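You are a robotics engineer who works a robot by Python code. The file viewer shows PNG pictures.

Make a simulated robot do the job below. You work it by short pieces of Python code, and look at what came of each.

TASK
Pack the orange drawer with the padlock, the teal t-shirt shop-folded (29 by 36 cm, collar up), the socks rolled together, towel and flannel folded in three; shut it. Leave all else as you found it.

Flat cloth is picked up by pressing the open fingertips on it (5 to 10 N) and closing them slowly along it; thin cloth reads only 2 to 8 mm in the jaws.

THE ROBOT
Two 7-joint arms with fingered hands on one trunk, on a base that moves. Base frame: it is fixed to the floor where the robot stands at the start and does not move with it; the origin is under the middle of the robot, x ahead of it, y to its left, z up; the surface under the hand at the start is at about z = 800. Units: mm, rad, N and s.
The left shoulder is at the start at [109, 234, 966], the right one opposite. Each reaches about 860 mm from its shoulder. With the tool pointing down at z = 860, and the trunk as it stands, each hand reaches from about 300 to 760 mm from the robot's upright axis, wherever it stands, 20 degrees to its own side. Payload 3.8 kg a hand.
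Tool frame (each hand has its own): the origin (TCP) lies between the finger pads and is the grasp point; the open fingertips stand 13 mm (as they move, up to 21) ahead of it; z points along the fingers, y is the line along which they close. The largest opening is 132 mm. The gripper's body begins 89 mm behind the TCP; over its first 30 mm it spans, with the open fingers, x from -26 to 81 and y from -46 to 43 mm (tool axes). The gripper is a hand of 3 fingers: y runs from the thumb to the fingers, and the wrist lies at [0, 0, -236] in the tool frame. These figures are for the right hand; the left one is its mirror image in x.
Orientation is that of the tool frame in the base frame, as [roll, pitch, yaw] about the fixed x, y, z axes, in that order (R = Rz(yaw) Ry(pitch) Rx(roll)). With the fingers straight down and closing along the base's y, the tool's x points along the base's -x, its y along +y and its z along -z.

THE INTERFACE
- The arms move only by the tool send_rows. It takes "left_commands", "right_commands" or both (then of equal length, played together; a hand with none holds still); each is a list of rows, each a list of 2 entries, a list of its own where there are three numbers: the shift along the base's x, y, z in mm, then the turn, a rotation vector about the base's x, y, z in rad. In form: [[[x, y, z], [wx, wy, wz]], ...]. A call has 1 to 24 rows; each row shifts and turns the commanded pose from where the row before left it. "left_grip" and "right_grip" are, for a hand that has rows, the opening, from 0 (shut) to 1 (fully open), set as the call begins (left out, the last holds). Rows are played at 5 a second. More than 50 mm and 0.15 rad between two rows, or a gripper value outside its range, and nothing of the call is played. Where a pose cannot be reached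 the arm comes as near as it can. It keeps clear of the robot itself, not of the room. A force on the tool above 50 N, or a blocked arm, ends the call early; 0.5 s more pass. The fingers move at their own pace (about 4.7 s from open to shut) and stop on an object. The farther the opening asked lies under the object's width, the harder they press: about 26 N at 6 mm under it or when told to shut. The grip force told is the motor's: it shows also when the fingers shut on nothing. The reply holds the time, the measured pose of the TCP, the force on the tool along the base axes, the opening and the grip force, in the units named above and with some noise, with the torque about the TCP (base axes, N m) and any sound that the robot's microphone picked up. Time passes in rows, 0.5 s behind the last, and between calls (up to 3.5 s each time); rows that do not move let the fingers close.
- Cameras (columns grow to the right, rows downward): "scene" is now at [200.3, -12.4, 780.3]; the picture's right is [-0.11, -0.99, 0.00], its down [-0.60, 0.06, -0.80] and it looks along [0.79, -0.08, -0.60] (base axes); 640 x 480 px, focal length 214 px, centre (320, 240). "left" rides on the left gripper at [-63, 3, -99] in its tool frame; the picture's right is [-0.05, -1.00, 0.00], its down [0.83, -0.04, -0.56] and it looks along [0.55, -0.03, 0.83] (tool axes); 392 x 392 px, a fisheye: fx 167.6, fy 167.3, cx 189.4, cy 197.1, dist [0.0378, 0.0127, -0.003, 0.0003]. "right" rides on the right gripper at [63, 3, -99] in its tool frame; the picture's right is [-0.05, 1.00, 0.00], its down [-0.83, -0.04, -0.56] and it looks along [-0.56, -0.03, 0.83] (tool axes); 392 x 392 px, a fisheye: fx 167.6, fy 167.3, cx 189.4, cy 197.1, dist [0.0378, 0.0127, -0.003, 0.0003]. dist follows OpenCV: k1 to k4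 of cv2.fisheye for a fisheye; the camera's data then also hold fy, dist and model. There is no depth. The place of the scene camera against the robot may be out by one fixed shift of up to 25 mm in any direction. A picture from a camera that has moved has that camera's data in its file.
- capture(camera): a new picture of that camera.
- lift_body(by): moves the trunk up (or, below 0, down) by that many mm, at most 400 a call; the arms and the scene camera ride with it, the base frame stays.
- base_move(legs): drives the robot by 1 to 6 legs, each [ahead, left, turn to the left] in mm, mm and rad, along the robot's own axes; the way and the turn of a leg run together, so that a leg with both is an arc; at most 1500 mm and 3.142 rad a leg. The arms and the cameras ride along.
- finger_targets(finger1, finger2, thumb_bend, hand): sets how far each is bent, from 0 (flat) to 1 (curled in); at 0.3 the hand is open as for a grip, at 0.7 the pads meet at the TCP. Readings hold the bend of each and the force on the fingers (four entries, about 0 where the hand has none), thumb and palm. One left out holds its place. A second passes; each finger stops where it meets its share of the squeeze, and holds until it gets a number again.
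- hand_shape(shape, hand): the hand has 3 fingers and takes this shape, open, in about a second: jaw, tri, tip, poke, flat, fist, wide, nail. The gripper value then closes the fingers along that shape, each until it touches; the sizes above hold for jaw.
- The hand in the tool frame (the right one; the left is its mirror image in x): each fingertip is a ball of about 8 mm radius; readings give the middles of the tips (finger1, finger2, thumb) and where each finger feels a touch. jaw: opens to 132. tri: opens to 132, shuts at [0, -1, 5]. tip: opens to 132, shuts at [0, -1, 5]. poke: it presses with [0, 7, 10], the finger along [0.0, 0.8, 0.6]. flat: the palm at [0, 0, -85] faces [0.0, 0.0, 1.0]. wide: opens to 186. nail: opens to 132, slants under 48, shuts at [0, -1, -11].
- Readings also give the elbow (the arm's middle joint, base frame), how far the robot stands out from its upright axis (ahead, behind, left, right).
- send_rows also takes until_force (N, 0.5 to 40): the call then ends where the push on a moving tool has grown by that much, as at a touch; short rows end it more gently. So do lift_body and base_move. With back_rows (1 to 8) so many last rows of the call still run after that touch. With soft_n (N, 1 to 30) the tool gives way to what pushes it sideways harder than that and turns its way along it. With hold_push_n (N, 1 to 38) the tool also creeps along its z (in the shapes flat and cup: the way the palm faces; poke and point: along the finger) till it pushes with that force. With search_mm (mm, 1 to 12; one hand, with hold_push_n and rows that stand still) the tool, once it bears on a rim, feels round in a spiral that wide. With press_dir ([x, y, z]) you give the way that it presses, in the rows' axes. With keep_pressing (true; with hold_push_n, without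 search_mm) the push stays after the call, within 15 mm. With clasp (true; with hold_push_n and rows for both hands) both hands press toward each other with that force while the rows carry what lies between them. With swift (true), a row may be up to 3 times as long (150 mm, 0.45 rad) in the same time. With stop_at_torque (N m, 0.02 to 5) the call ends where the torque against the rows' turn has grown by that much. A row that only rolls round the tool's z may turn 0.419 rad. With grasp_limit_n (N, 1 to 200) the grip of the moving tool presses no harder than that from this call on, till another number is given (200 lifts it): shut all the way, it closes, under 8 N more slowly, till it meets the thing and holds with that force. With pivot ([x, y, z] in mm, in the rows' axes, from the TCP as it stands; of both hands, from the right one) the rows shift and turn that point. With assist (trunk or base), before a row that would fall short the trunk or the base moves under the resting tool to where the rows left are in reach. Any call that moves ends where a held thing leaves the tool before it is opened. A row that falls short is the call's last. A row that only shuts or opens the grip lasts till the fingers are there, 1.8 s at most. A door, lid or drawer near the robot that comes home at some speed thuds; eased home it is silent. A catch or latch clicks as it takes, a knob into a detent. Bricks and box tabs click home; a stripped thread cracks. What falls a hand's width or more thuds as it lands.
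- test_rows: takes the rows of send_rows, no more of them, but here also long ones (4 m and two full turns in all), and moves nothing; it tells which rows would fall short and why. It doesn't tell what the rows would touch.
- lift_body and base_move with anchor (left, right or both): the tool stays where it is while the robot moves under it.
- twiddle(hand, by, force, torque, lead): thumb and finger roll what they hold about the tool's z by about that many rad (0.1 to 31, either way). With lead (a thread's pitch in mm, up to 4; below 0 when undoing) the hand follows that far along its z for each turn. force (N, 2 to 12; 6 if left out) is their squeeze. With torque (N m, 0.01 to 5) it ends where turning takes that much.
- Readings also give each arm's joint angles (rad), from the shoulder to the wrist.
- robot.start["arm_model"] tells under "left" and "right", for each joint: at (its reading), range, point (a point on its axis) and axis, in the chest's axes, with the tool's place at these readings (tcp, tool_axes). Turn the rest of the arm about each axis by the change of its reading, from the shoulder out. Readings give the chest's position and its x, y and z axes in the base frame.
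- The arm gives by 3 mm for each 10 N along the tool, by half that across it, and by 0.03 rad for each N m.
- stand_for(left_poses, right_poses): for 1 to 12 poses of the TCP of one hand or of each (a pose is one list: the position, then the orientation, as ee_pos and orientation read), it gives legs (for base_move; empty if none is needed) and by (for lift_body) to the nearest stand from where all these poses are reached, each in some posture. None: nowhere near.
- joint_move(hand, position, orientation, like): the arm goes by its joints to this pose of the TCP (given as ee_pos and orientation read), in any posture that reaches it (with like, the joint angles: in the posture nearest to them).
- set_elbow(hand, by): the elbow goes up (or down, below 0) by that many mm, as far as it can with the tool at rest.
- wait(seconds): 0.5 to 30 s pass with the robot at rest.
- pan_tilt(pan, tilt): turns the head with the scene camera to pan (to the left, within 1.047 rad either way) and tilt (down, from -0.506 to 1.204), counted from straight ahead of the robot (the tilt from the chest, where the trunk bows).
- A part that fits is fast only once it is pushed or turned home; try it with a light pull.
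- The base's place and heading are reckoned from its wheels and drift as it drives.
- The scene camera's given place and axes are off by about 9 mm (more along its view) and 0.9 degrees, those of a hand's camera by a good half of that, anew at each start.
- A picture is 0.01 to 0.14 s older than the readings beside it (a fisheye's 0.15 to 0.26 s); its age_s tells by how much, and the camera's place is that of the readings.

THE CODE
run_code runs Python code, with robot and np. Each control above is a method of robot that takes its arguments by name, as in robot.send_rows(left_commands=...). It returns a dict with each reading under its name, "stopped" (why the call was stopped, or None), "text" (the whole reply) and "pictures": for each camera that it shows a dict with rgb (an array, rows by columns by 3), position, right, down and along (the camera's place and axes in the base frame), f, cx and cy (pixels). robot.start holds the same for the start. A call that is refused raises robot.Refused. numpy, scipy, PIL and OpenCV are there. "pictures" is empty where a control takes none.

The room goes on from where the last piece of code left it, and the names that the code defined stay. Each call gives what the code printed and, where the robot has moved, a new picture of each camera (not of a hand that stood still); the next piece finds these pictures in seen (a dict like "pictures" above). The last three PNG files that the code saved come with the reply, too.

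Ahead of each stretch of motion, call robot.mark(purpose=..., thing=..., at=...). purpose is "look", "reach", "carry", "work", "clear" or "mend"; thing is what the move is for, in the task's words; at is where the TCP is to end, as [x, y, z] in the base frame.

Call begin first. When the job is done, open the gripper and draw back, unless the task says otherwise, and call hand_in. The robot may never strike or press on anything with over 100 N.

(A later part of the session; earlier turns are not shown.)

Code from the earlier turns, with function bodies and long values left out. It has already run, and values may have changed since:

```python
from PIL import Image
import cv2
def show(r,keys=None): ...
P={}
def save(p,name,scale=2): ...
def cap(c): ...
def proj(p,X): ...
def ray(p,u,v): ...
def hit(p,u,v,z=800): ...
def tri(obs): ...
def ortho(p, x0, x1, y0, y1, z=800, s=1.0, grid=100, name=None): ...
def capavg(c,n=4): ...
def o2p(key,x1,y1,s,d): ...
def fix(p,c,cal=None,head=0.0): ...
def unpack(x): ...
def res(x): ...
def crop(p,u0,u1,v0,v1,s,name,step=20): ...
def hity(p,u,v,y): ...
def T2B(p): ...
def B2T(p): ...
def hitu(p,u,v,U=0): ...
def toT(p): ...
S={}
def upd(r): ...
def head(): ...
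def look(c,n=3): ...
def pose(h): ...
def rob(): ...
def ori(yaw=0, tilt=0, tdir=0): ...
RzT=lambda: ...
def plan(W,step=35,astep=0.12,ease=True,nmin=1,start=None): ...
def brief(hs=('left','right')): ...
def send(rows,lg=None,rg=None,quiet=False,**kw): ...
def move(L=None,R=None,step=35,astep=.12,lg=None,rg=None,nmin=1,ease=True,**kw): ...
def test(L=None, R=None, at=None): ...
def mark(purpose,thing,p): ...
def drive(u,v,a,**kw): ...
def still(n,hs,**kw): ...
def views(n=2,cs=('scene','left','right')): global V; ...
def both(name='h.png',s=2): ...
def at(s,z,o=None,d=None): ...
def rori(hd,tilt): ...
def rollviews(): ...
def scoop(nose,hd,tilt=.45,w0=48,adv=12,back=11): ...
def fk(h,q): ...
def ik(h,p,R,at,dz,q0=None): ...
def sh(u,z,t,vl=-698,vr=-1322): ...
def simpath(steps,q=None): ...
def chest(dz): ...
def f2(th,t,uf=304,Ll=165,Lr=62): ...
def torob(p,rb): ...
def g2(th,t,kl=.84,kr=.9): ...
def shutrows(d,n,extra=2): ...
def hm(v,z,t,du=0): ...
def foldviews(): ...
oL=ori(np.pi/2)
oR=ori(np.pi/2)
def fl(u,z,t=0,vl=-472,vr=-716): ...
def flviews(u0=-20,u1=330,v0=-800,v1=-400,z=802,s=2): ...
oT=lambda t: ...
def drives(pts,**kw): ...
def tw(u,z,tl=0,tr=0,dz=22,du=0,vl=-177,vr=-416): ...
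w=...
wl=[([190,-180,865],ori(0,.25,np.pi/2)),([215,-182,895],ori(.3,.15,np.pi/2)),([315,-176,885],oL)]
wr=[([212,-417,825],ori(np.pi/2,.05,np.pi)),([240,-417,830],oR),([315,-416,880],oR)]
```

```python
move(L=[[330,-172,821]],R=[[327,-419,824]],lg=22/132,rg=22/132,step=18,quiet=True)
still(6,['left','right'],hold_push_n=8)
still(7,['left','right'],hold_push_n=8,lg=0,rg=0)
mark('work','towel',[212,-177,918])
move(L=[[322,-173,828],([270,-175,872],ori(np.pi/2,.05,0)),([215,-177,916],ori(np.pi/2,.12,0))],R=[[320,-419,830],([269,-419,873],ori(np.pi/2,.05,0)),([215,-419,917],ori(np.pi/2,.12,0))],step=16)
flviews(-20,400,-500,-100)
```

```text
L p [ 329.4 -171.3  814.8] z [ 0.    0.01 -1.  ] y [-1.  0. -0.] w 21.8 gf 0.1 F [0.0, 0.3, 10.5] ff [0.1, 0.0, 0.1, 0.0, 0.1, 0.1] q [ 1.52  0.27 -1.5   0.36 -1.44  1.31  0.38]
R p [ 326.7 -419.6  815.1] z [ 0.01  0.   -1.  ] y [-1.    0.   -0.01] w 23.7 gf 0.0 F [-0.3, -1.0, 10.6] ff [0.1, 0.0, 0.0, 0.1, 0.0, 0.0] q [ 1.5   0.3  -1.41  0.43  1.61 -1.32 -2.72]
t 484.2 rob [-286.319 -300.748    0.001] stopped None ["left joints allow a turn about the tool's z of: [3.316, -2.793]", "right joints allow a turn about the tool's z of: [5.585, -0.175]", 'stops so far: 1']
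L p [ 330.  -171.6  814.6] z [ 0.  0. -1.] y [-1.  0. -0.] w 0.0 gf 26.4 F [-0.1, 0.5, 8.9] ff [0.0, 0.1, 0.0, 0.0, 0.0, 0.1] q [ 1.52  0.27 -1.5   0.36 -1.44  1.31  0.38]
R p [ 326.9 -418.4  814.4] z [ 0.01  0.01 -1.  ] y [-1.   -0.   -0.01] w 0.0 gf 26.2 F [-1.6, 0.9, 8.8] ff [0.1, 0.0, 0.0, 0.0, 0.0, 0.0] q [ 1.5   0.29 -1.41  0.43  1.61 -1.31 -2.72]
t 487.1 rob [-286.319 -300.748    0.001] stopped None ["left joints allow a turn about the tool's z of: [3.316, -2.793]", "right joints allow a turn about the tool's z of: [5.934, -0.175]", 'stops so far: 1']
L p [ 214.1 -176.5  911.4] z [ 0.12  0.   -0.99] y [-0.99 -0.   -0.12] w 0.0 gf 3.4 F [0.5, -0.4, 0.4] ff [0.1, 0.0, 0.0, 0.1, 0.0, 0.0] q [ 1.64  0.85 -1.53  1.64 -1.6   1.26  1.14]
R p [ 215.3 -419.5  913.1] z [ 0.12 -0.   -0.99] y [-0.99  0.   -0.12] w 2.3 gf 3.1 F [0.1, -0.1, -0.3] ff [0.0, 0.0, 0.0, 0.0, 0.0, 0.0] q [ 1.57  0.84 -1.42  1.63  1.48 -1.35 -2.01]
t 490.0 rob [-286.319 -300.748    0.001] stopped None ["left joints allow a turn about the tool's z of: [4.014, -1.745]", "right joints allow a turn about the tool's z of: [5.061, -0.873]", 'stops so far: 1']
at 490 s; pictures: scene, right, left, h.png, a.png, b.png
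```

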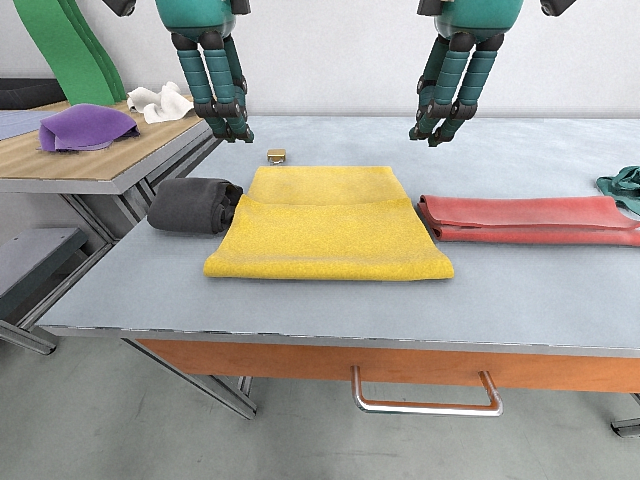

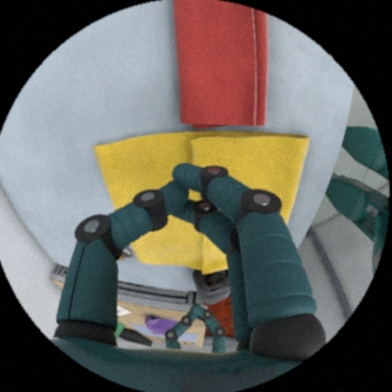

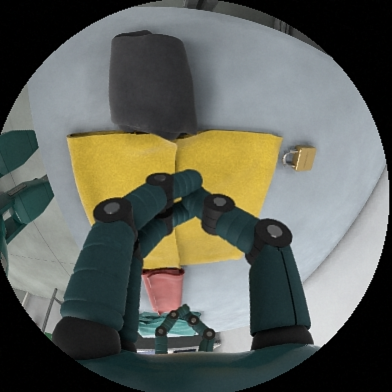

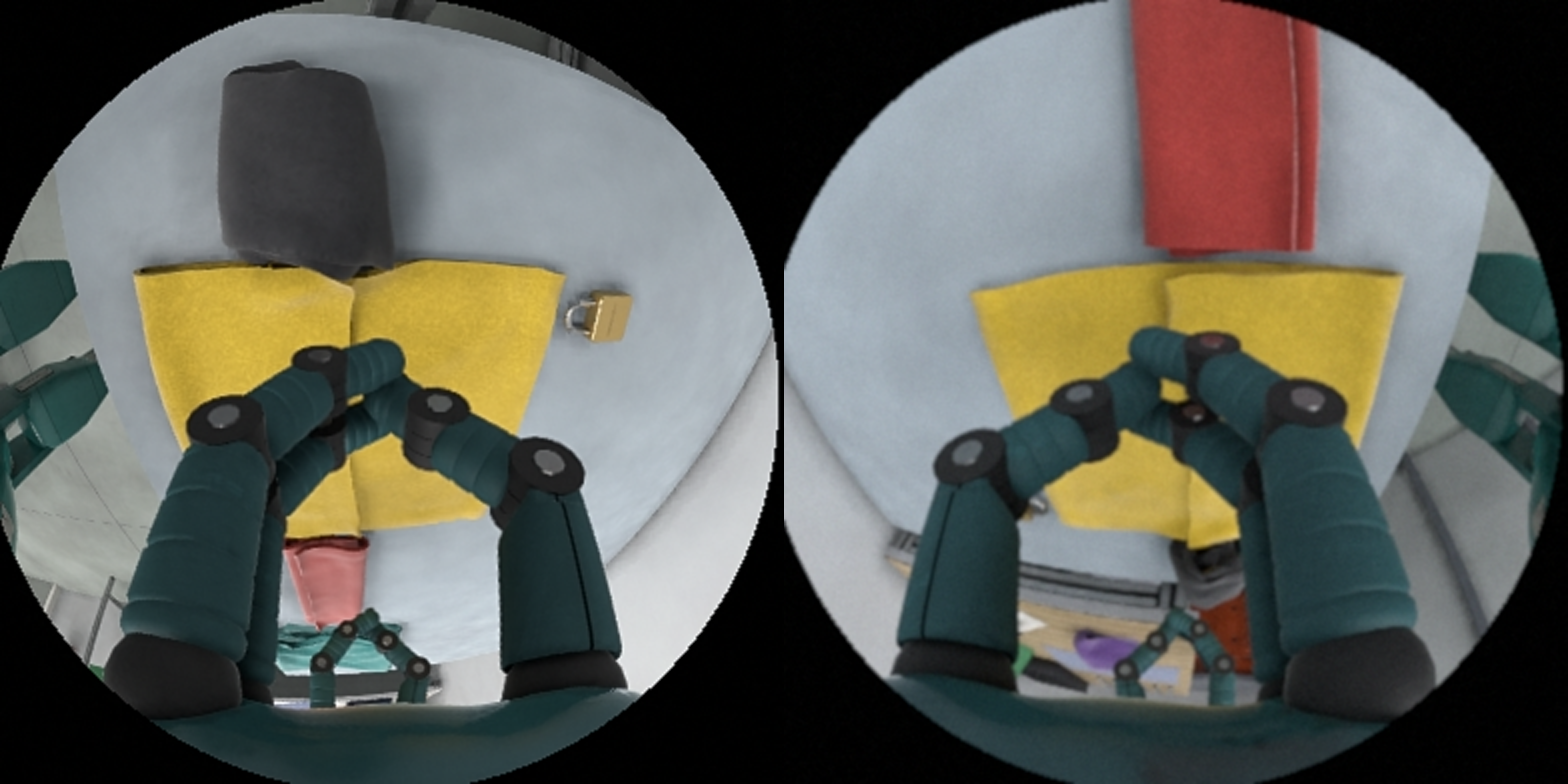

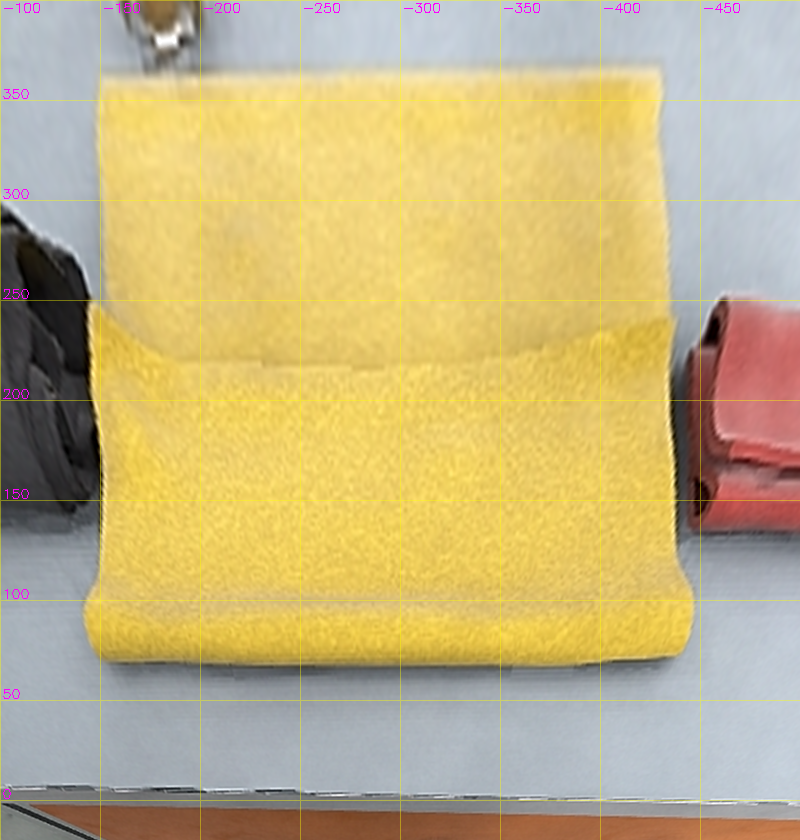

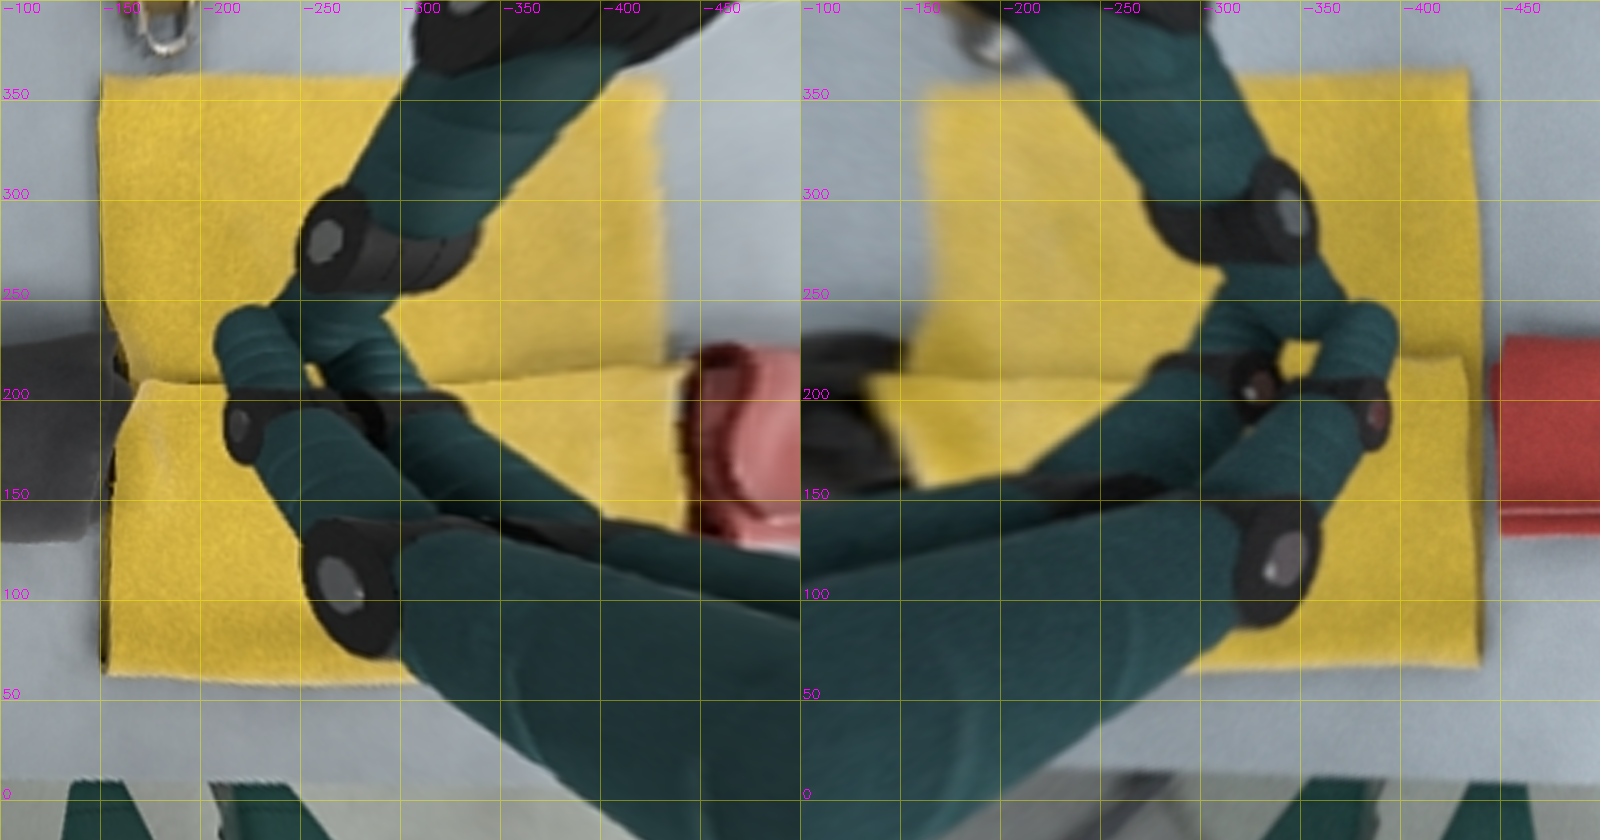

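```python
mark('mend','towel',[335,-170,812])
upd(robot.lift_body(by=-35))
oP=ori(np.pi/2,.03,np.pi)
wl=[([320,-171,850],oP),[334,-170,821]];wr=[([322,-414,852],oP),[337,-413,823]]
test(L=wl,R=wr)
move(L=wl,R=wr,lg=33/132,rg=33/132,step=18,nmin=8,quiet=True)
still(6,['left','right'],hold_push_n=8)
still(9,['left','right'],hold_push_n=8,lg=0,rg=0)
mark('work','towel',[300,-172,848])
move(L=[[331,-170,826],[305,-172,848]],R=[[334,-413,828],[307,-414,850]],step=10)
views(2);both()
```

```text
every row is in reach
L p [ 333.  -169.9  811.9] z [-0.02  0.   -1.  ] y [-1.   -0.    0.02] w 32.5 gf 0.0 F [1.2, 0.8, 7.8] ff [0.0, 0.0, 0.0, 0.0, 0.5, 0.0] q [ 1.6   0.52 -1.24  0.8  -1.69  1.45  0.61]
R p [ 335.6 -412.5  812.9] z [-0.03 -0.   -1.  ] y [-1.    0.    0.03] w 26.8 gf 2.6 F [-2.6, 0.2, 8.1] ff [0.0, 0.0, 0.0, 0.0, 0.0, 0.0] q [ 1.58  0.45 -1.1   0.73  1.33 -1.5  -2.56]
t 495.7 rob [-286.319 -300.748    0.001] stopped None ["left joints allow a turn about the tool's z of: [3.491, -2.443]", "right joints allow a turn about the tool's z of: [5.585, -0.349]", 'stops so far: 1']
L p [ 332.8 -170.5  812.3] z [-0.02  0.   -1.  ] y [-1.    0.    0.02] w 0.0 gf 26.6 F [-0.9, -0.1, 8.0] ff [0.1, 0.0, 0.0, 0.1, 0.0, 0.0] q [ 1.6   0.52 -1.24  0.8  -1.69  1.45  0.61]
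R p [ 336.6 -412.2  812.6] z [-0.02  0.   -1.  ] y [-1.    0.    0.02] w 9.1 gf 25.7 F [-1.5, -0.3, 8.1] ff [0.0, 0.0, 0.0, 0.0, 0.0, 0.1] q [ 1.58  0.45 -1.1   0.73  1.33 -1.5  -2.56]
t 499.4 rob [-286.319 -300.748    0.001] stopped None ["left joints allow a turn about the tool's z of: [3.491, -2.443]", "right joints allow a turn about the tool's z of: [5.585, -0.349]", 'stops so far: 1']
L p [ 305.5 -170.7  844.4] z [-0.03  0.   -1.  ] y [-1.   -0.    0.03] w 0.0 gf 25.8 F [0.4, -0.4, 0.3] ff [0.0, 0.1, 0.0, 0.1, 0.0, 0.0] q [ 1.6   0.65 -1.22  1.09 -1.67  1.51  0.77]
R p [ 307.2 -414.7  845.8] z [-0.03 -0.   -1.  ] y [-1.    0.    0.03] w 8.6 gf 25.9 F [-0.7, 0.1, -0.2] ff [0.1, 0.1, 0.0, 0.1, 0.1, 0.0] q [ 1.55  0.59 -1.07  1.05  1.34 -1.59 -2.39]
t 501.3 rob [-286.319 -300.748    0.001] stopped None ["left joints allow a turn about the tool's z of: [3.665, -2.269]", "right joints allow a turn about the tool's z of: [5.76, -0.524]", 'stops so far: 1']
at 501 s; pictures: scene, right, left, h.png
```

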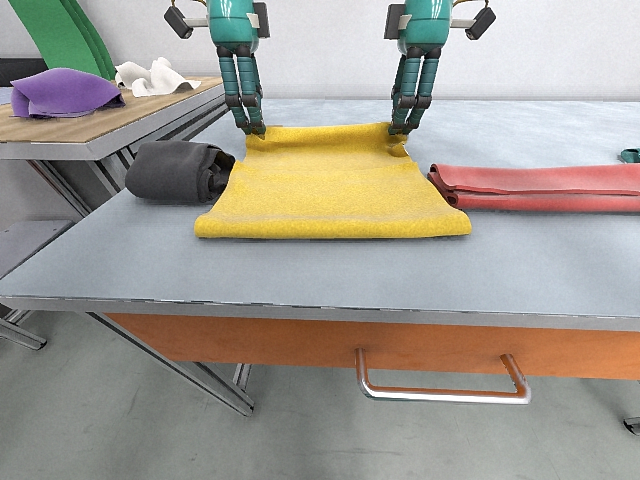

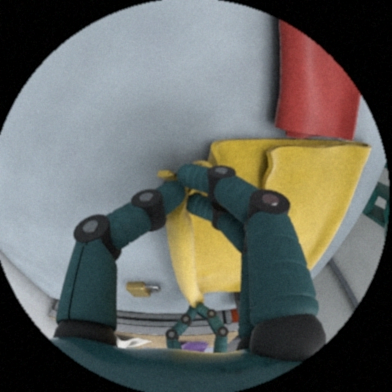

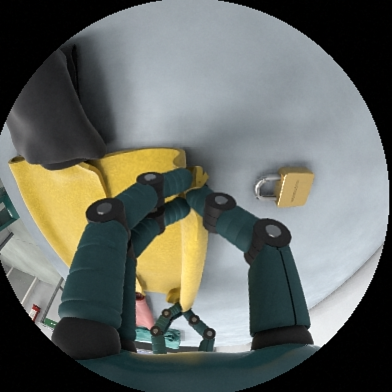

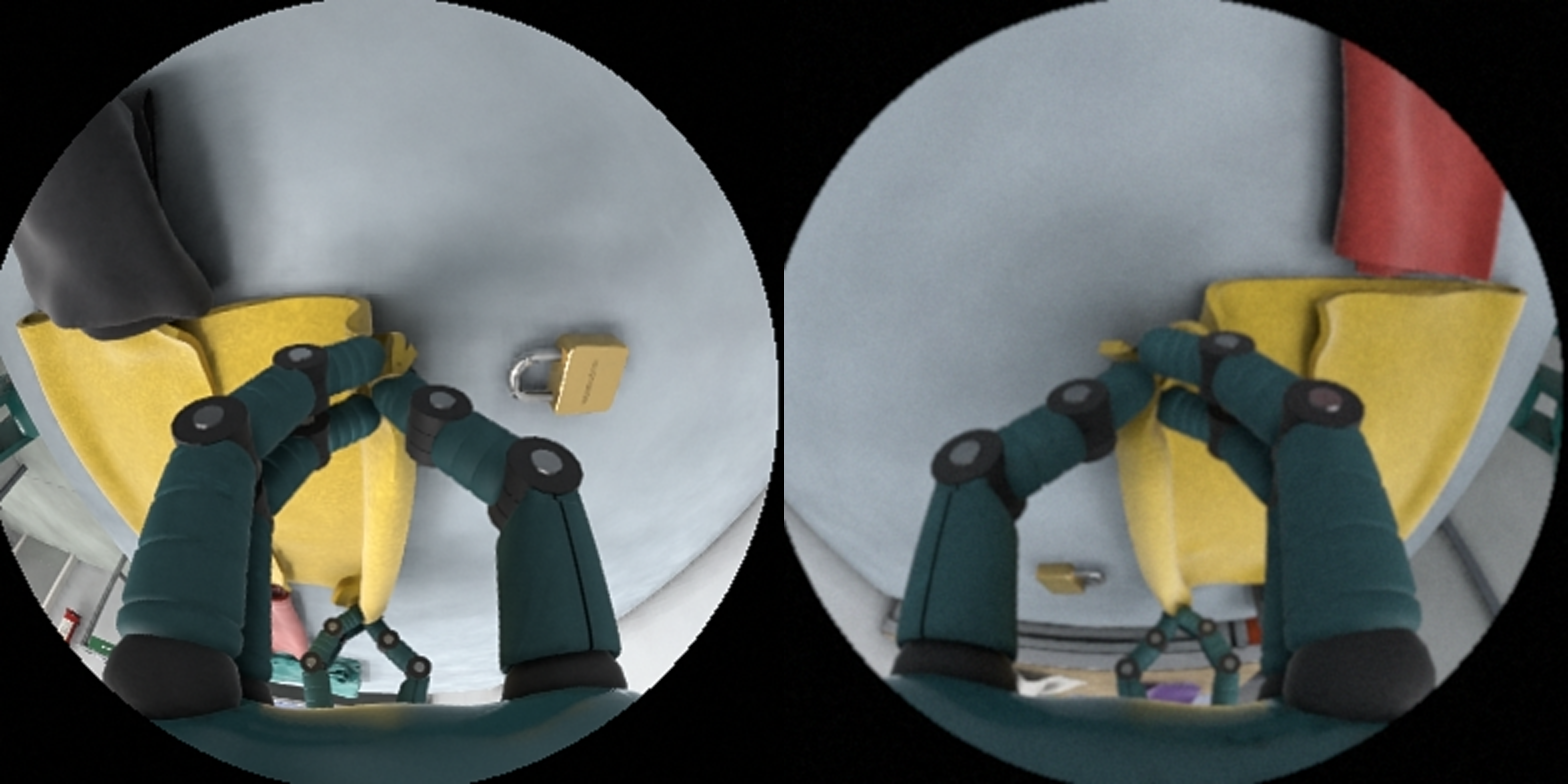

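```python
mark('work','towel',[135,-176,850])
oT=lambda t:ori(np.pi/2,t,0)
wl=[([268,-175,878],oT(.03)),([228,-178,908],oT(.1)),([180,-179,880],oT(.2)),([140,-179,852],oT(.3))]
wr=[([269,-415,879],oT(.03)),([230,-415,908],oT(.1)),([182,-415,880],oT(.2)),([142,-415,852],oT(.3))]
test(L=wl+[[110,-178,838]],R=wr+[[110,-415,838]])
move(L=wl,R=wr,step=15)
flviews(-20,330,-500,-100,z=808)
```

```text
every row is in reach
L p [ 139.7 -180.   851.5] z [ 0.3   0.   -0.96] y [-0.96  0.   -0.3 ] w 0.0 gf 26.4 F [0.6, -0.3, 0.2] ff [0.0, 0.0, 0.1, 0.0, 0.1, 0.1] q [ 1.45  0.96 -1.27  2.2  -2.09  1.5   1.56]
R p [ 142.3 -415.2  852. ] z [ 0.3  -0.   -0.95] y [-0.95 -0.   -0.3 ] w 7.8 gf 26.1 F [-0.2, 0.4, -0.1] ff [0.0, 0.0, 0.0, 0.0, 0.0, 0.1] q [ 1.32  0.92 -1.11  2.18  1.   -1.61 -1.65]
t 504.9 rob [-286.319 -300.748    0.001] stopped None ["left joints allow a turn about the tool's z of: [5.236, -1.745]", "right joints allow a turn about the tool's z of: [4.887, -1.571]", 'stops so far: 1']
at 505 s; pictures: scene, right, left, h.png, a.png, b.png
```

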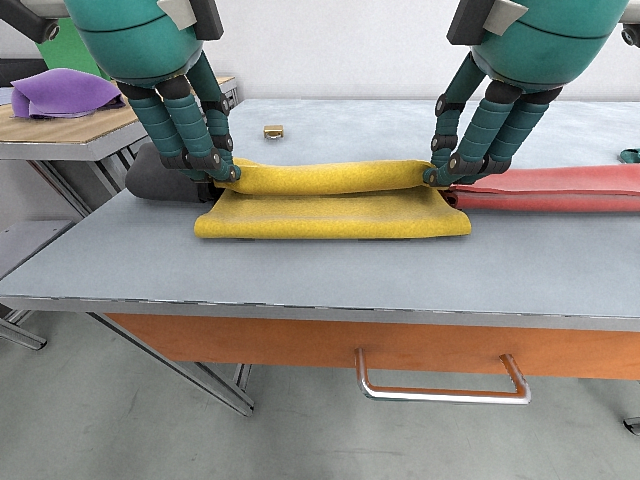

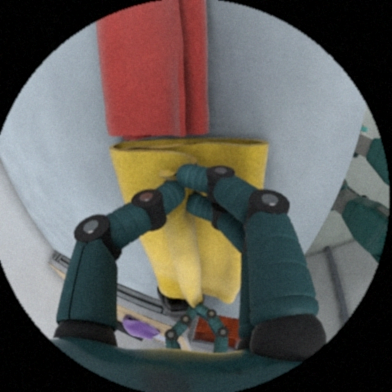

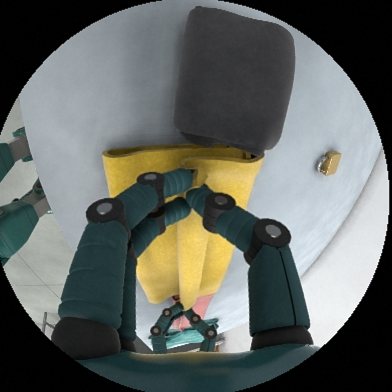

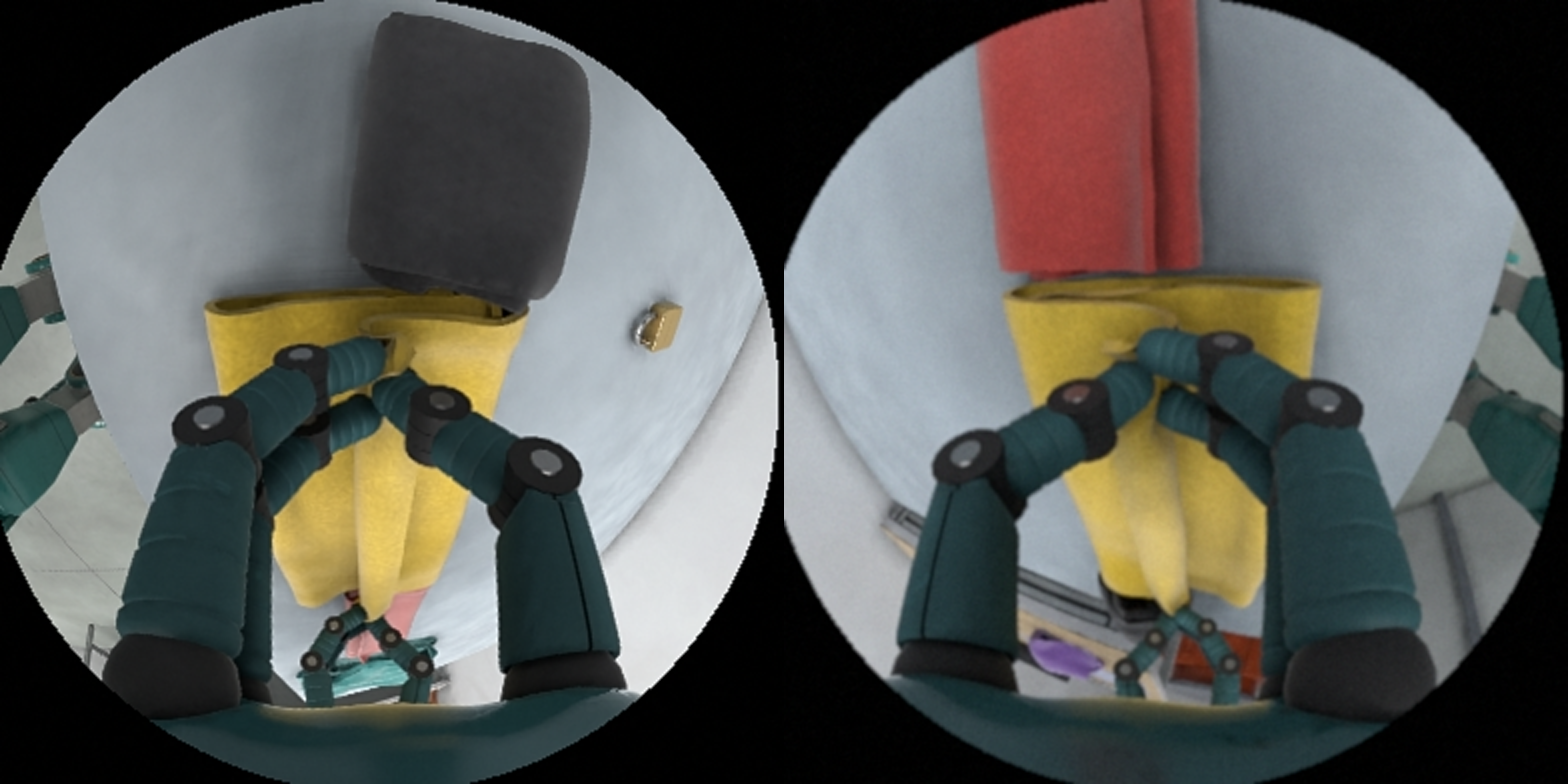

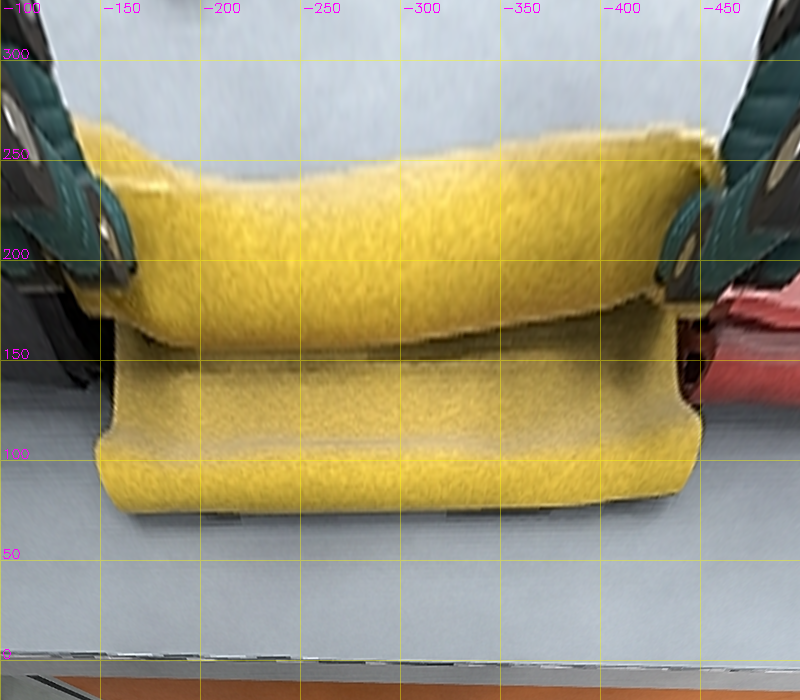

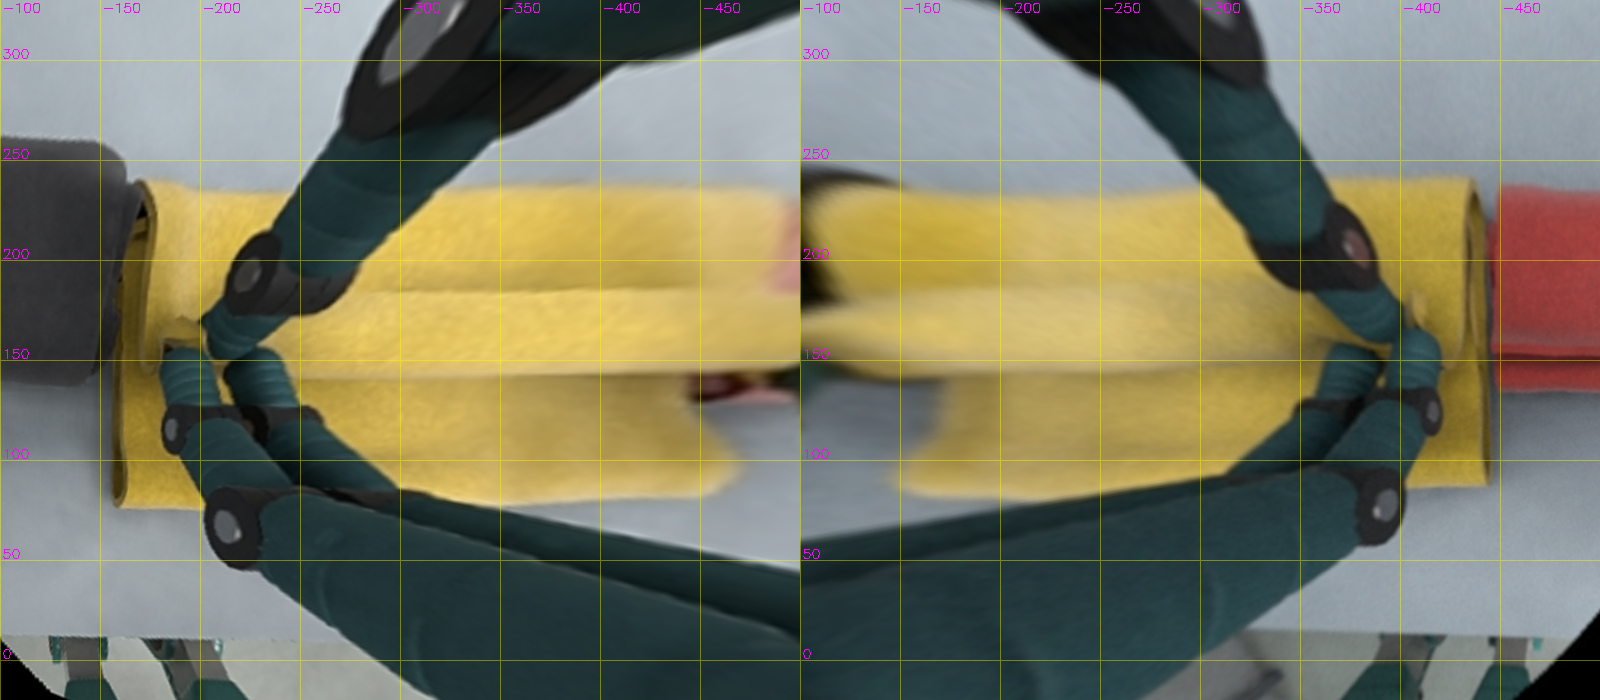

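```python
move(L=[([131,-178,837],oT(.35))],R=[([135,-416,838],oT(.35))],step=10,quiet=True)
mark('clear','towel',[120,-178,920])
move(L=[([124,-178,833],oT(.2))],R=[([128,-416,835],oT(.2))],lg=14/132,rg=20/132,nmin=5,ease=False,quiet=True)
move(L=[([105,-178,831],oT(.03)),([76,-178,833],oT(0)),([74,-178,862],oT(0)),([120,-178,925],oL)],R=[([109,-416,833],oT(.03)),([80,-416,835],oT(0)),([78,-416,864],oT(0)),([120,-416,925],oR)],step=13)
flviews(-20,330,-500,-100,z=812)
```

```text
L p [ 119.2 -178.   925.4] z [-0.01 -0.   -1.  ] y [-1.   -0.    0.01] w 14.3 gf 0.1 F [0.2, -0.2, 0.4] ff [0.0, 0.0, 0.1, 0.0, 0.1, 0.1] q [ 1.59  0.99 -1.14  2.05 -1.57  1.61  1.4 ]
R p [ 120.  -415.4  925.1] z [-0.  0. -1.] y [-1. -0.  0.] w 20.8 gf 0.1 F [-0.6, -0.1, -0.2] ff [0.1, 0.1, 0.0, 0.0, 0.1, 0.1] q [ 1.46  0.92 -0.96  2.04  1.5  -1.75 -1.75]
t 510.6 rob [-286.319 -300.748    0.001] stopped None ["left joints allow a turn about the tool's z of: [4.363, -1.571]", "right joints allow a turn about the tool's z of: [4.712, -1.222]", 'stops so far: 1']
at 511 s; pictures: scene, right, left, h.png, a.png, b.png
```

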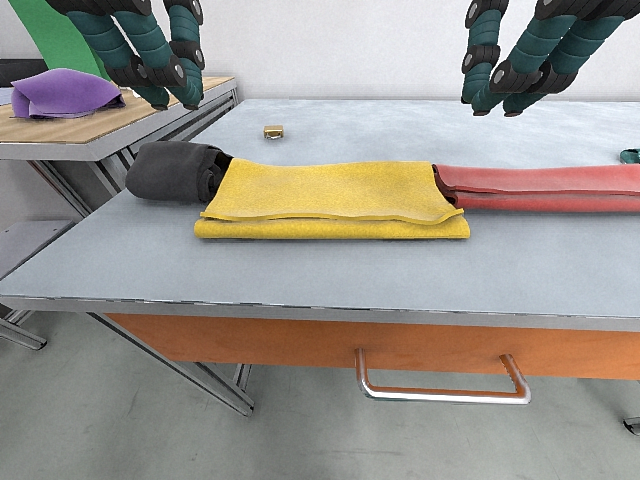

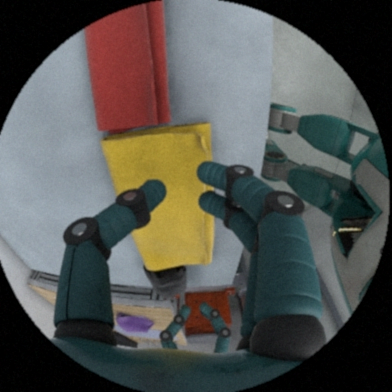

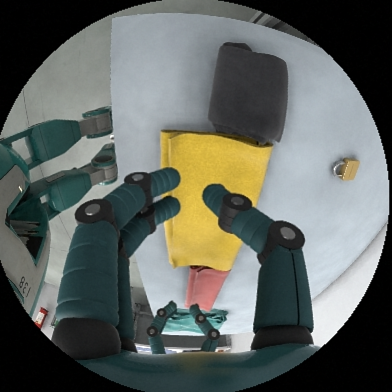

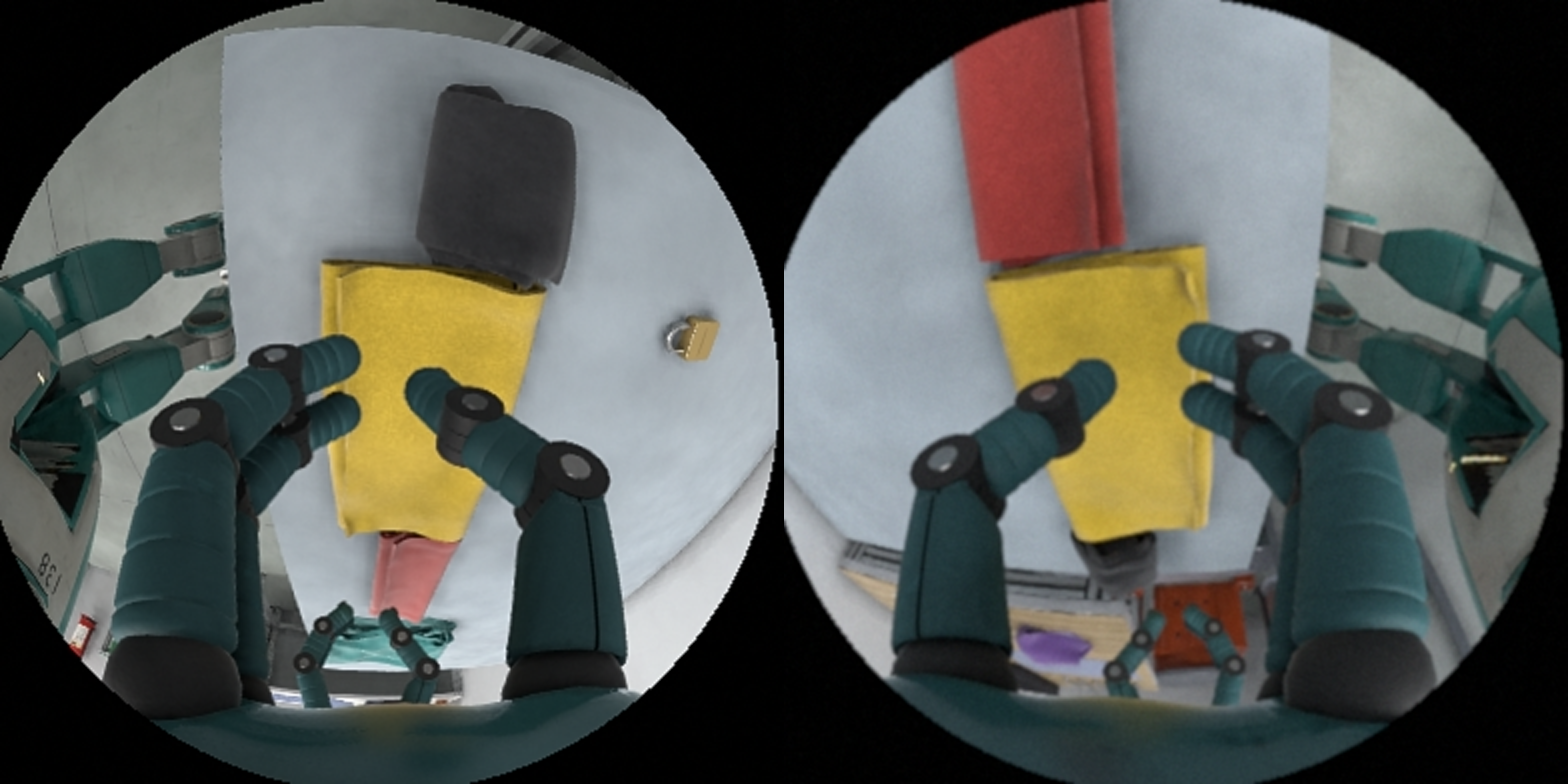

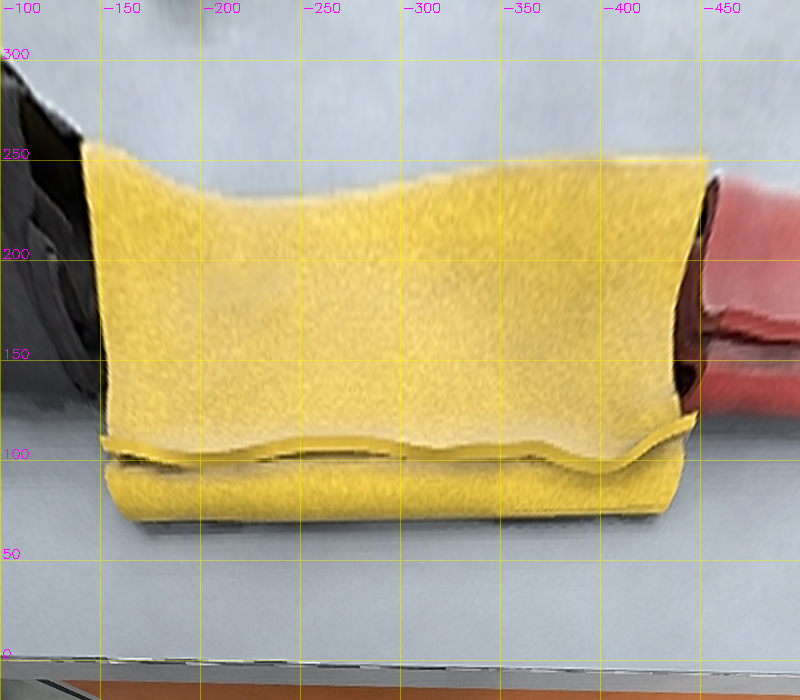

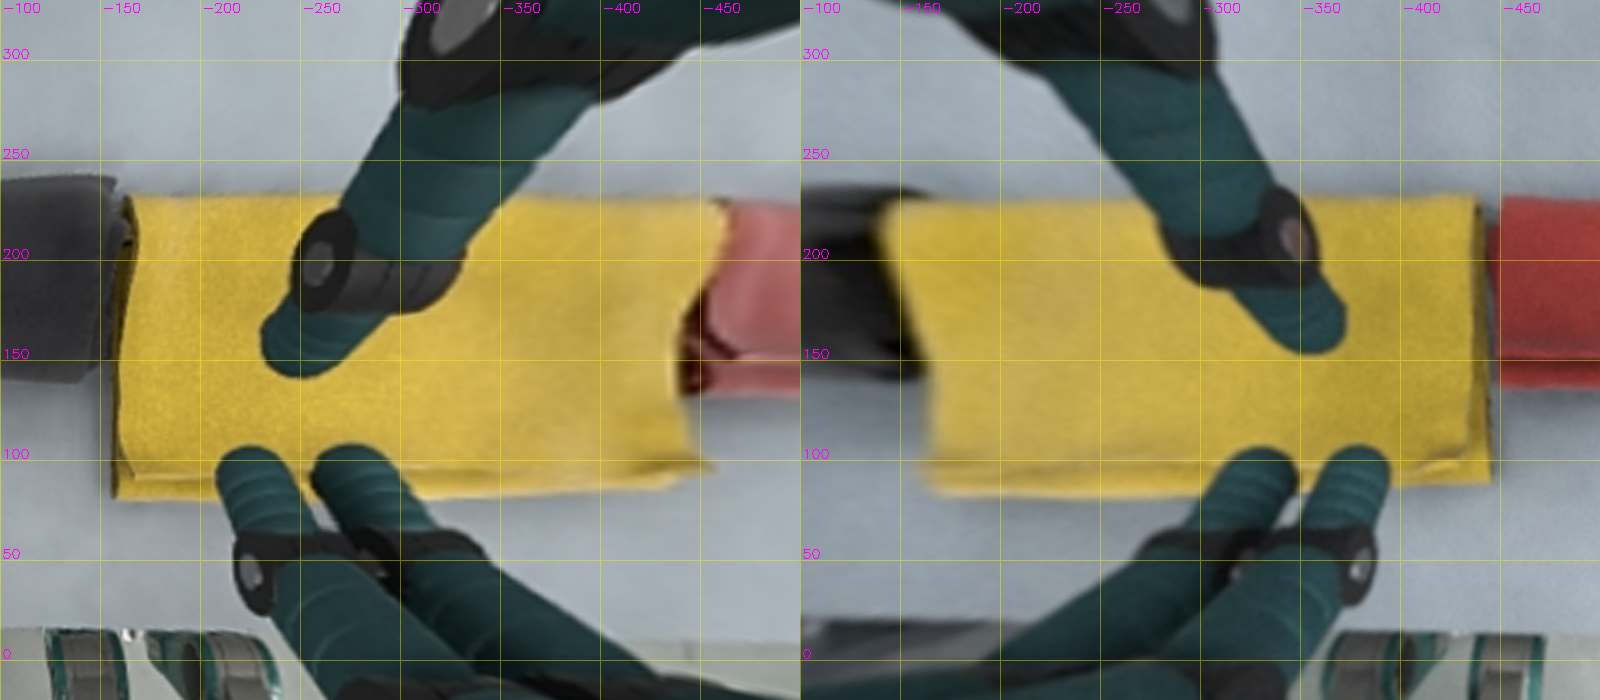

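```python
P['tw_done']=V
mark('reach','padlock',[414,-178,813])
oK=ori(0,.1,0)
move(L=[([300,-178,985],oK)],R=[([130,-470,1010],ori(np.pi/2,.3,0))],lg=62/132,rg=40/132,quiet=True)
upd(robot.lift_body(by=-95));brief()
test(L=[([400,-178,870],oK),[415,-178,813]])
print(S['chest position'],S['chest axes'],S['trunk travel left (down, up)'])
```

```text
L p [ 300.7 -177.8  890.9] z [ 0.1  -0.   -0.99] y [-0.  1. -0.] w 61.4 gf 0.1 F [0.5, -0.2, 0.4] ff [0.1, 0.0, 0.0, 0.1, 0.0, 0.0] q [ 1.93  0.9  -1.03  1.51 -1.67  1.74 -0.55]
R p [ 130.3 -470.1  915.2] z [ 0.3   0.   -0.96] y [-0.96 -0.   -0.3 ] w 39.8 gf 0.1 F [-1.0, -0.1, -0.2] ff [0.0, 0.1, 0.0, 0.0, 0.0, 0.1] q [ 1.66  1.2  -0.65  2.39  1.53 -1.88 -1.64]
t 515.8 rob [-286.418 -300.762    0.001] stopped None ['stops so far: 1']
every row is in reach
[56.7, 187.0, 1046.9] [[0.8637, -0.1245, -0.4884], [0.1427, 0.9898, 0.0], [0.4834, -0.0697, 0.8726]] [-348.0, 134.0]
at 516 s; pictures: scene, right, left
```

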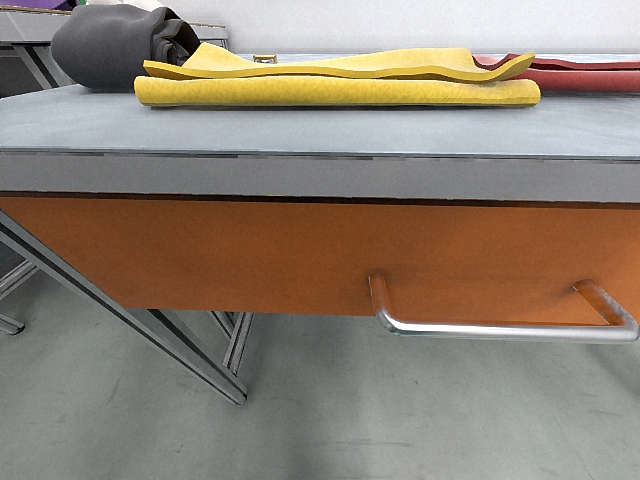

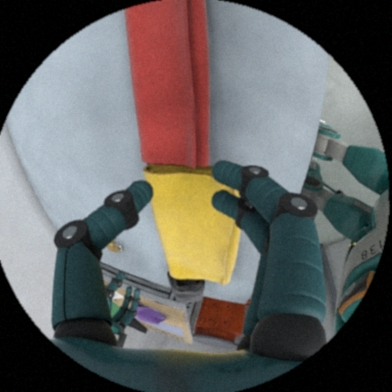

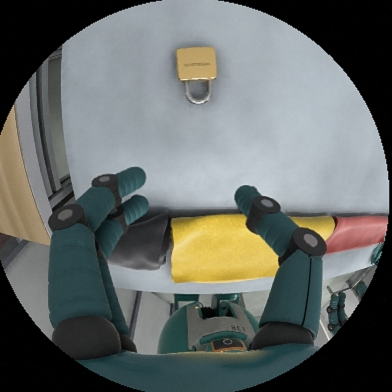

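```python
views(3);P['pk0']=V
ortho(V['left'],350,470,-240,-120,z=813,s=6,grid=20,name='a.png')
for px in[(178,47),(215,47),(217,78),(179,79)]: print(hit(V['left'],*px,813).round(1))
print(V['scene']['position'])
print(tri([(V['scene'],376,275),(P['tw_done']['scene'],359,350)]),tri([(V['scene'],582,283),(P['tw_done']['scene'],506,357)]))
print(tri([(V['scene'],500,332),(P['tw_done']['scene'],450,397)]))
```

```text
[ 425.7 -160.2  813. ]
[ 428.7 -197.5  813. ]
[ 394.3 -201.6  813. ]
[ 390.3 -163.   813. ]
[ -96.988 -288.029  837.098]
(array([   4.58 , -329.489,  702.982]), [0.0749852867161667, 0.0749852867161205]) (array([   2.462, -489.834,  698.098]), [0.9294564400120429, 0.9294564400120149])
(array([ -29.678, -421.626,  678.663]), [2.874971453610734, 2.8749714536107587])
at 516 s; pictures: a.png
```

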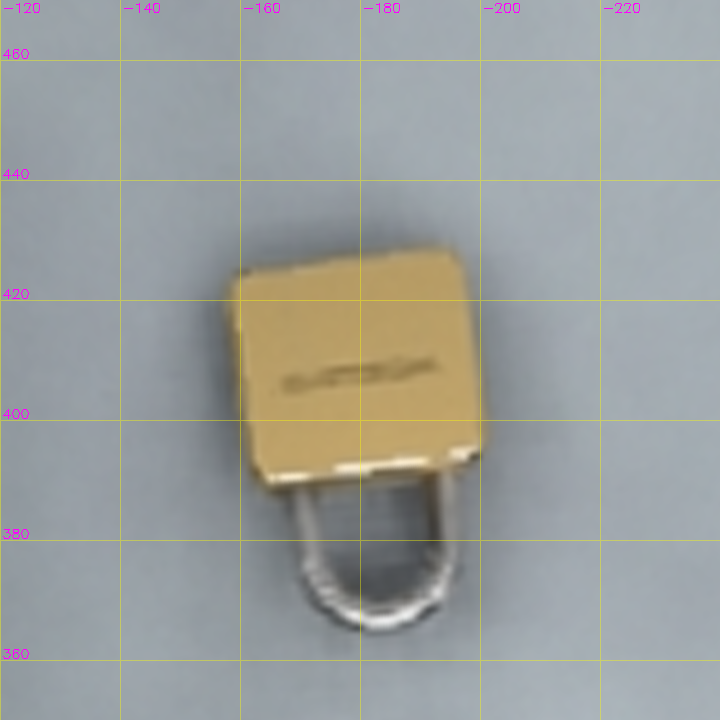

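```python
oK=ori(0.11,.04,0.11)
test(L=[([408,-180,850],oK),[411,-180,813]])
move(L=[([408,-180,848],oK)])
views(3)
ortho(V['left'],350,470,-240,-120,z=813,s=6,grid=20,name='a.png')
Image.fromarray(cv2.resize(V['left']['rgb'],None,fx=2,fy=2,interpolation=cv2.INTER_CUBIC)).save('b.png')
```

```text
every row is in reach
L p [ 408.3 -179.7  846.6] z [ 0.04  0.   -1.  ] y [-0.11  0.99 -0.  ] w 61.4 gf 0.1 F [0.2, -0.2, 0.4] ff [0.1, 0.0, 0.0, 0.0, 0.1, 0.0] q [ 2.03  0.55 -1.12  0.63 -1.74  1.64 -0.95]
t 517.5 rob [-286.319 -300.748    0.001] stopped None ["left joints allow a turn about the tool's z of: [1.92, -4.014]", 'stops so far: 1']
at 517 s; pictures: scene, left, a.png, b.png
```

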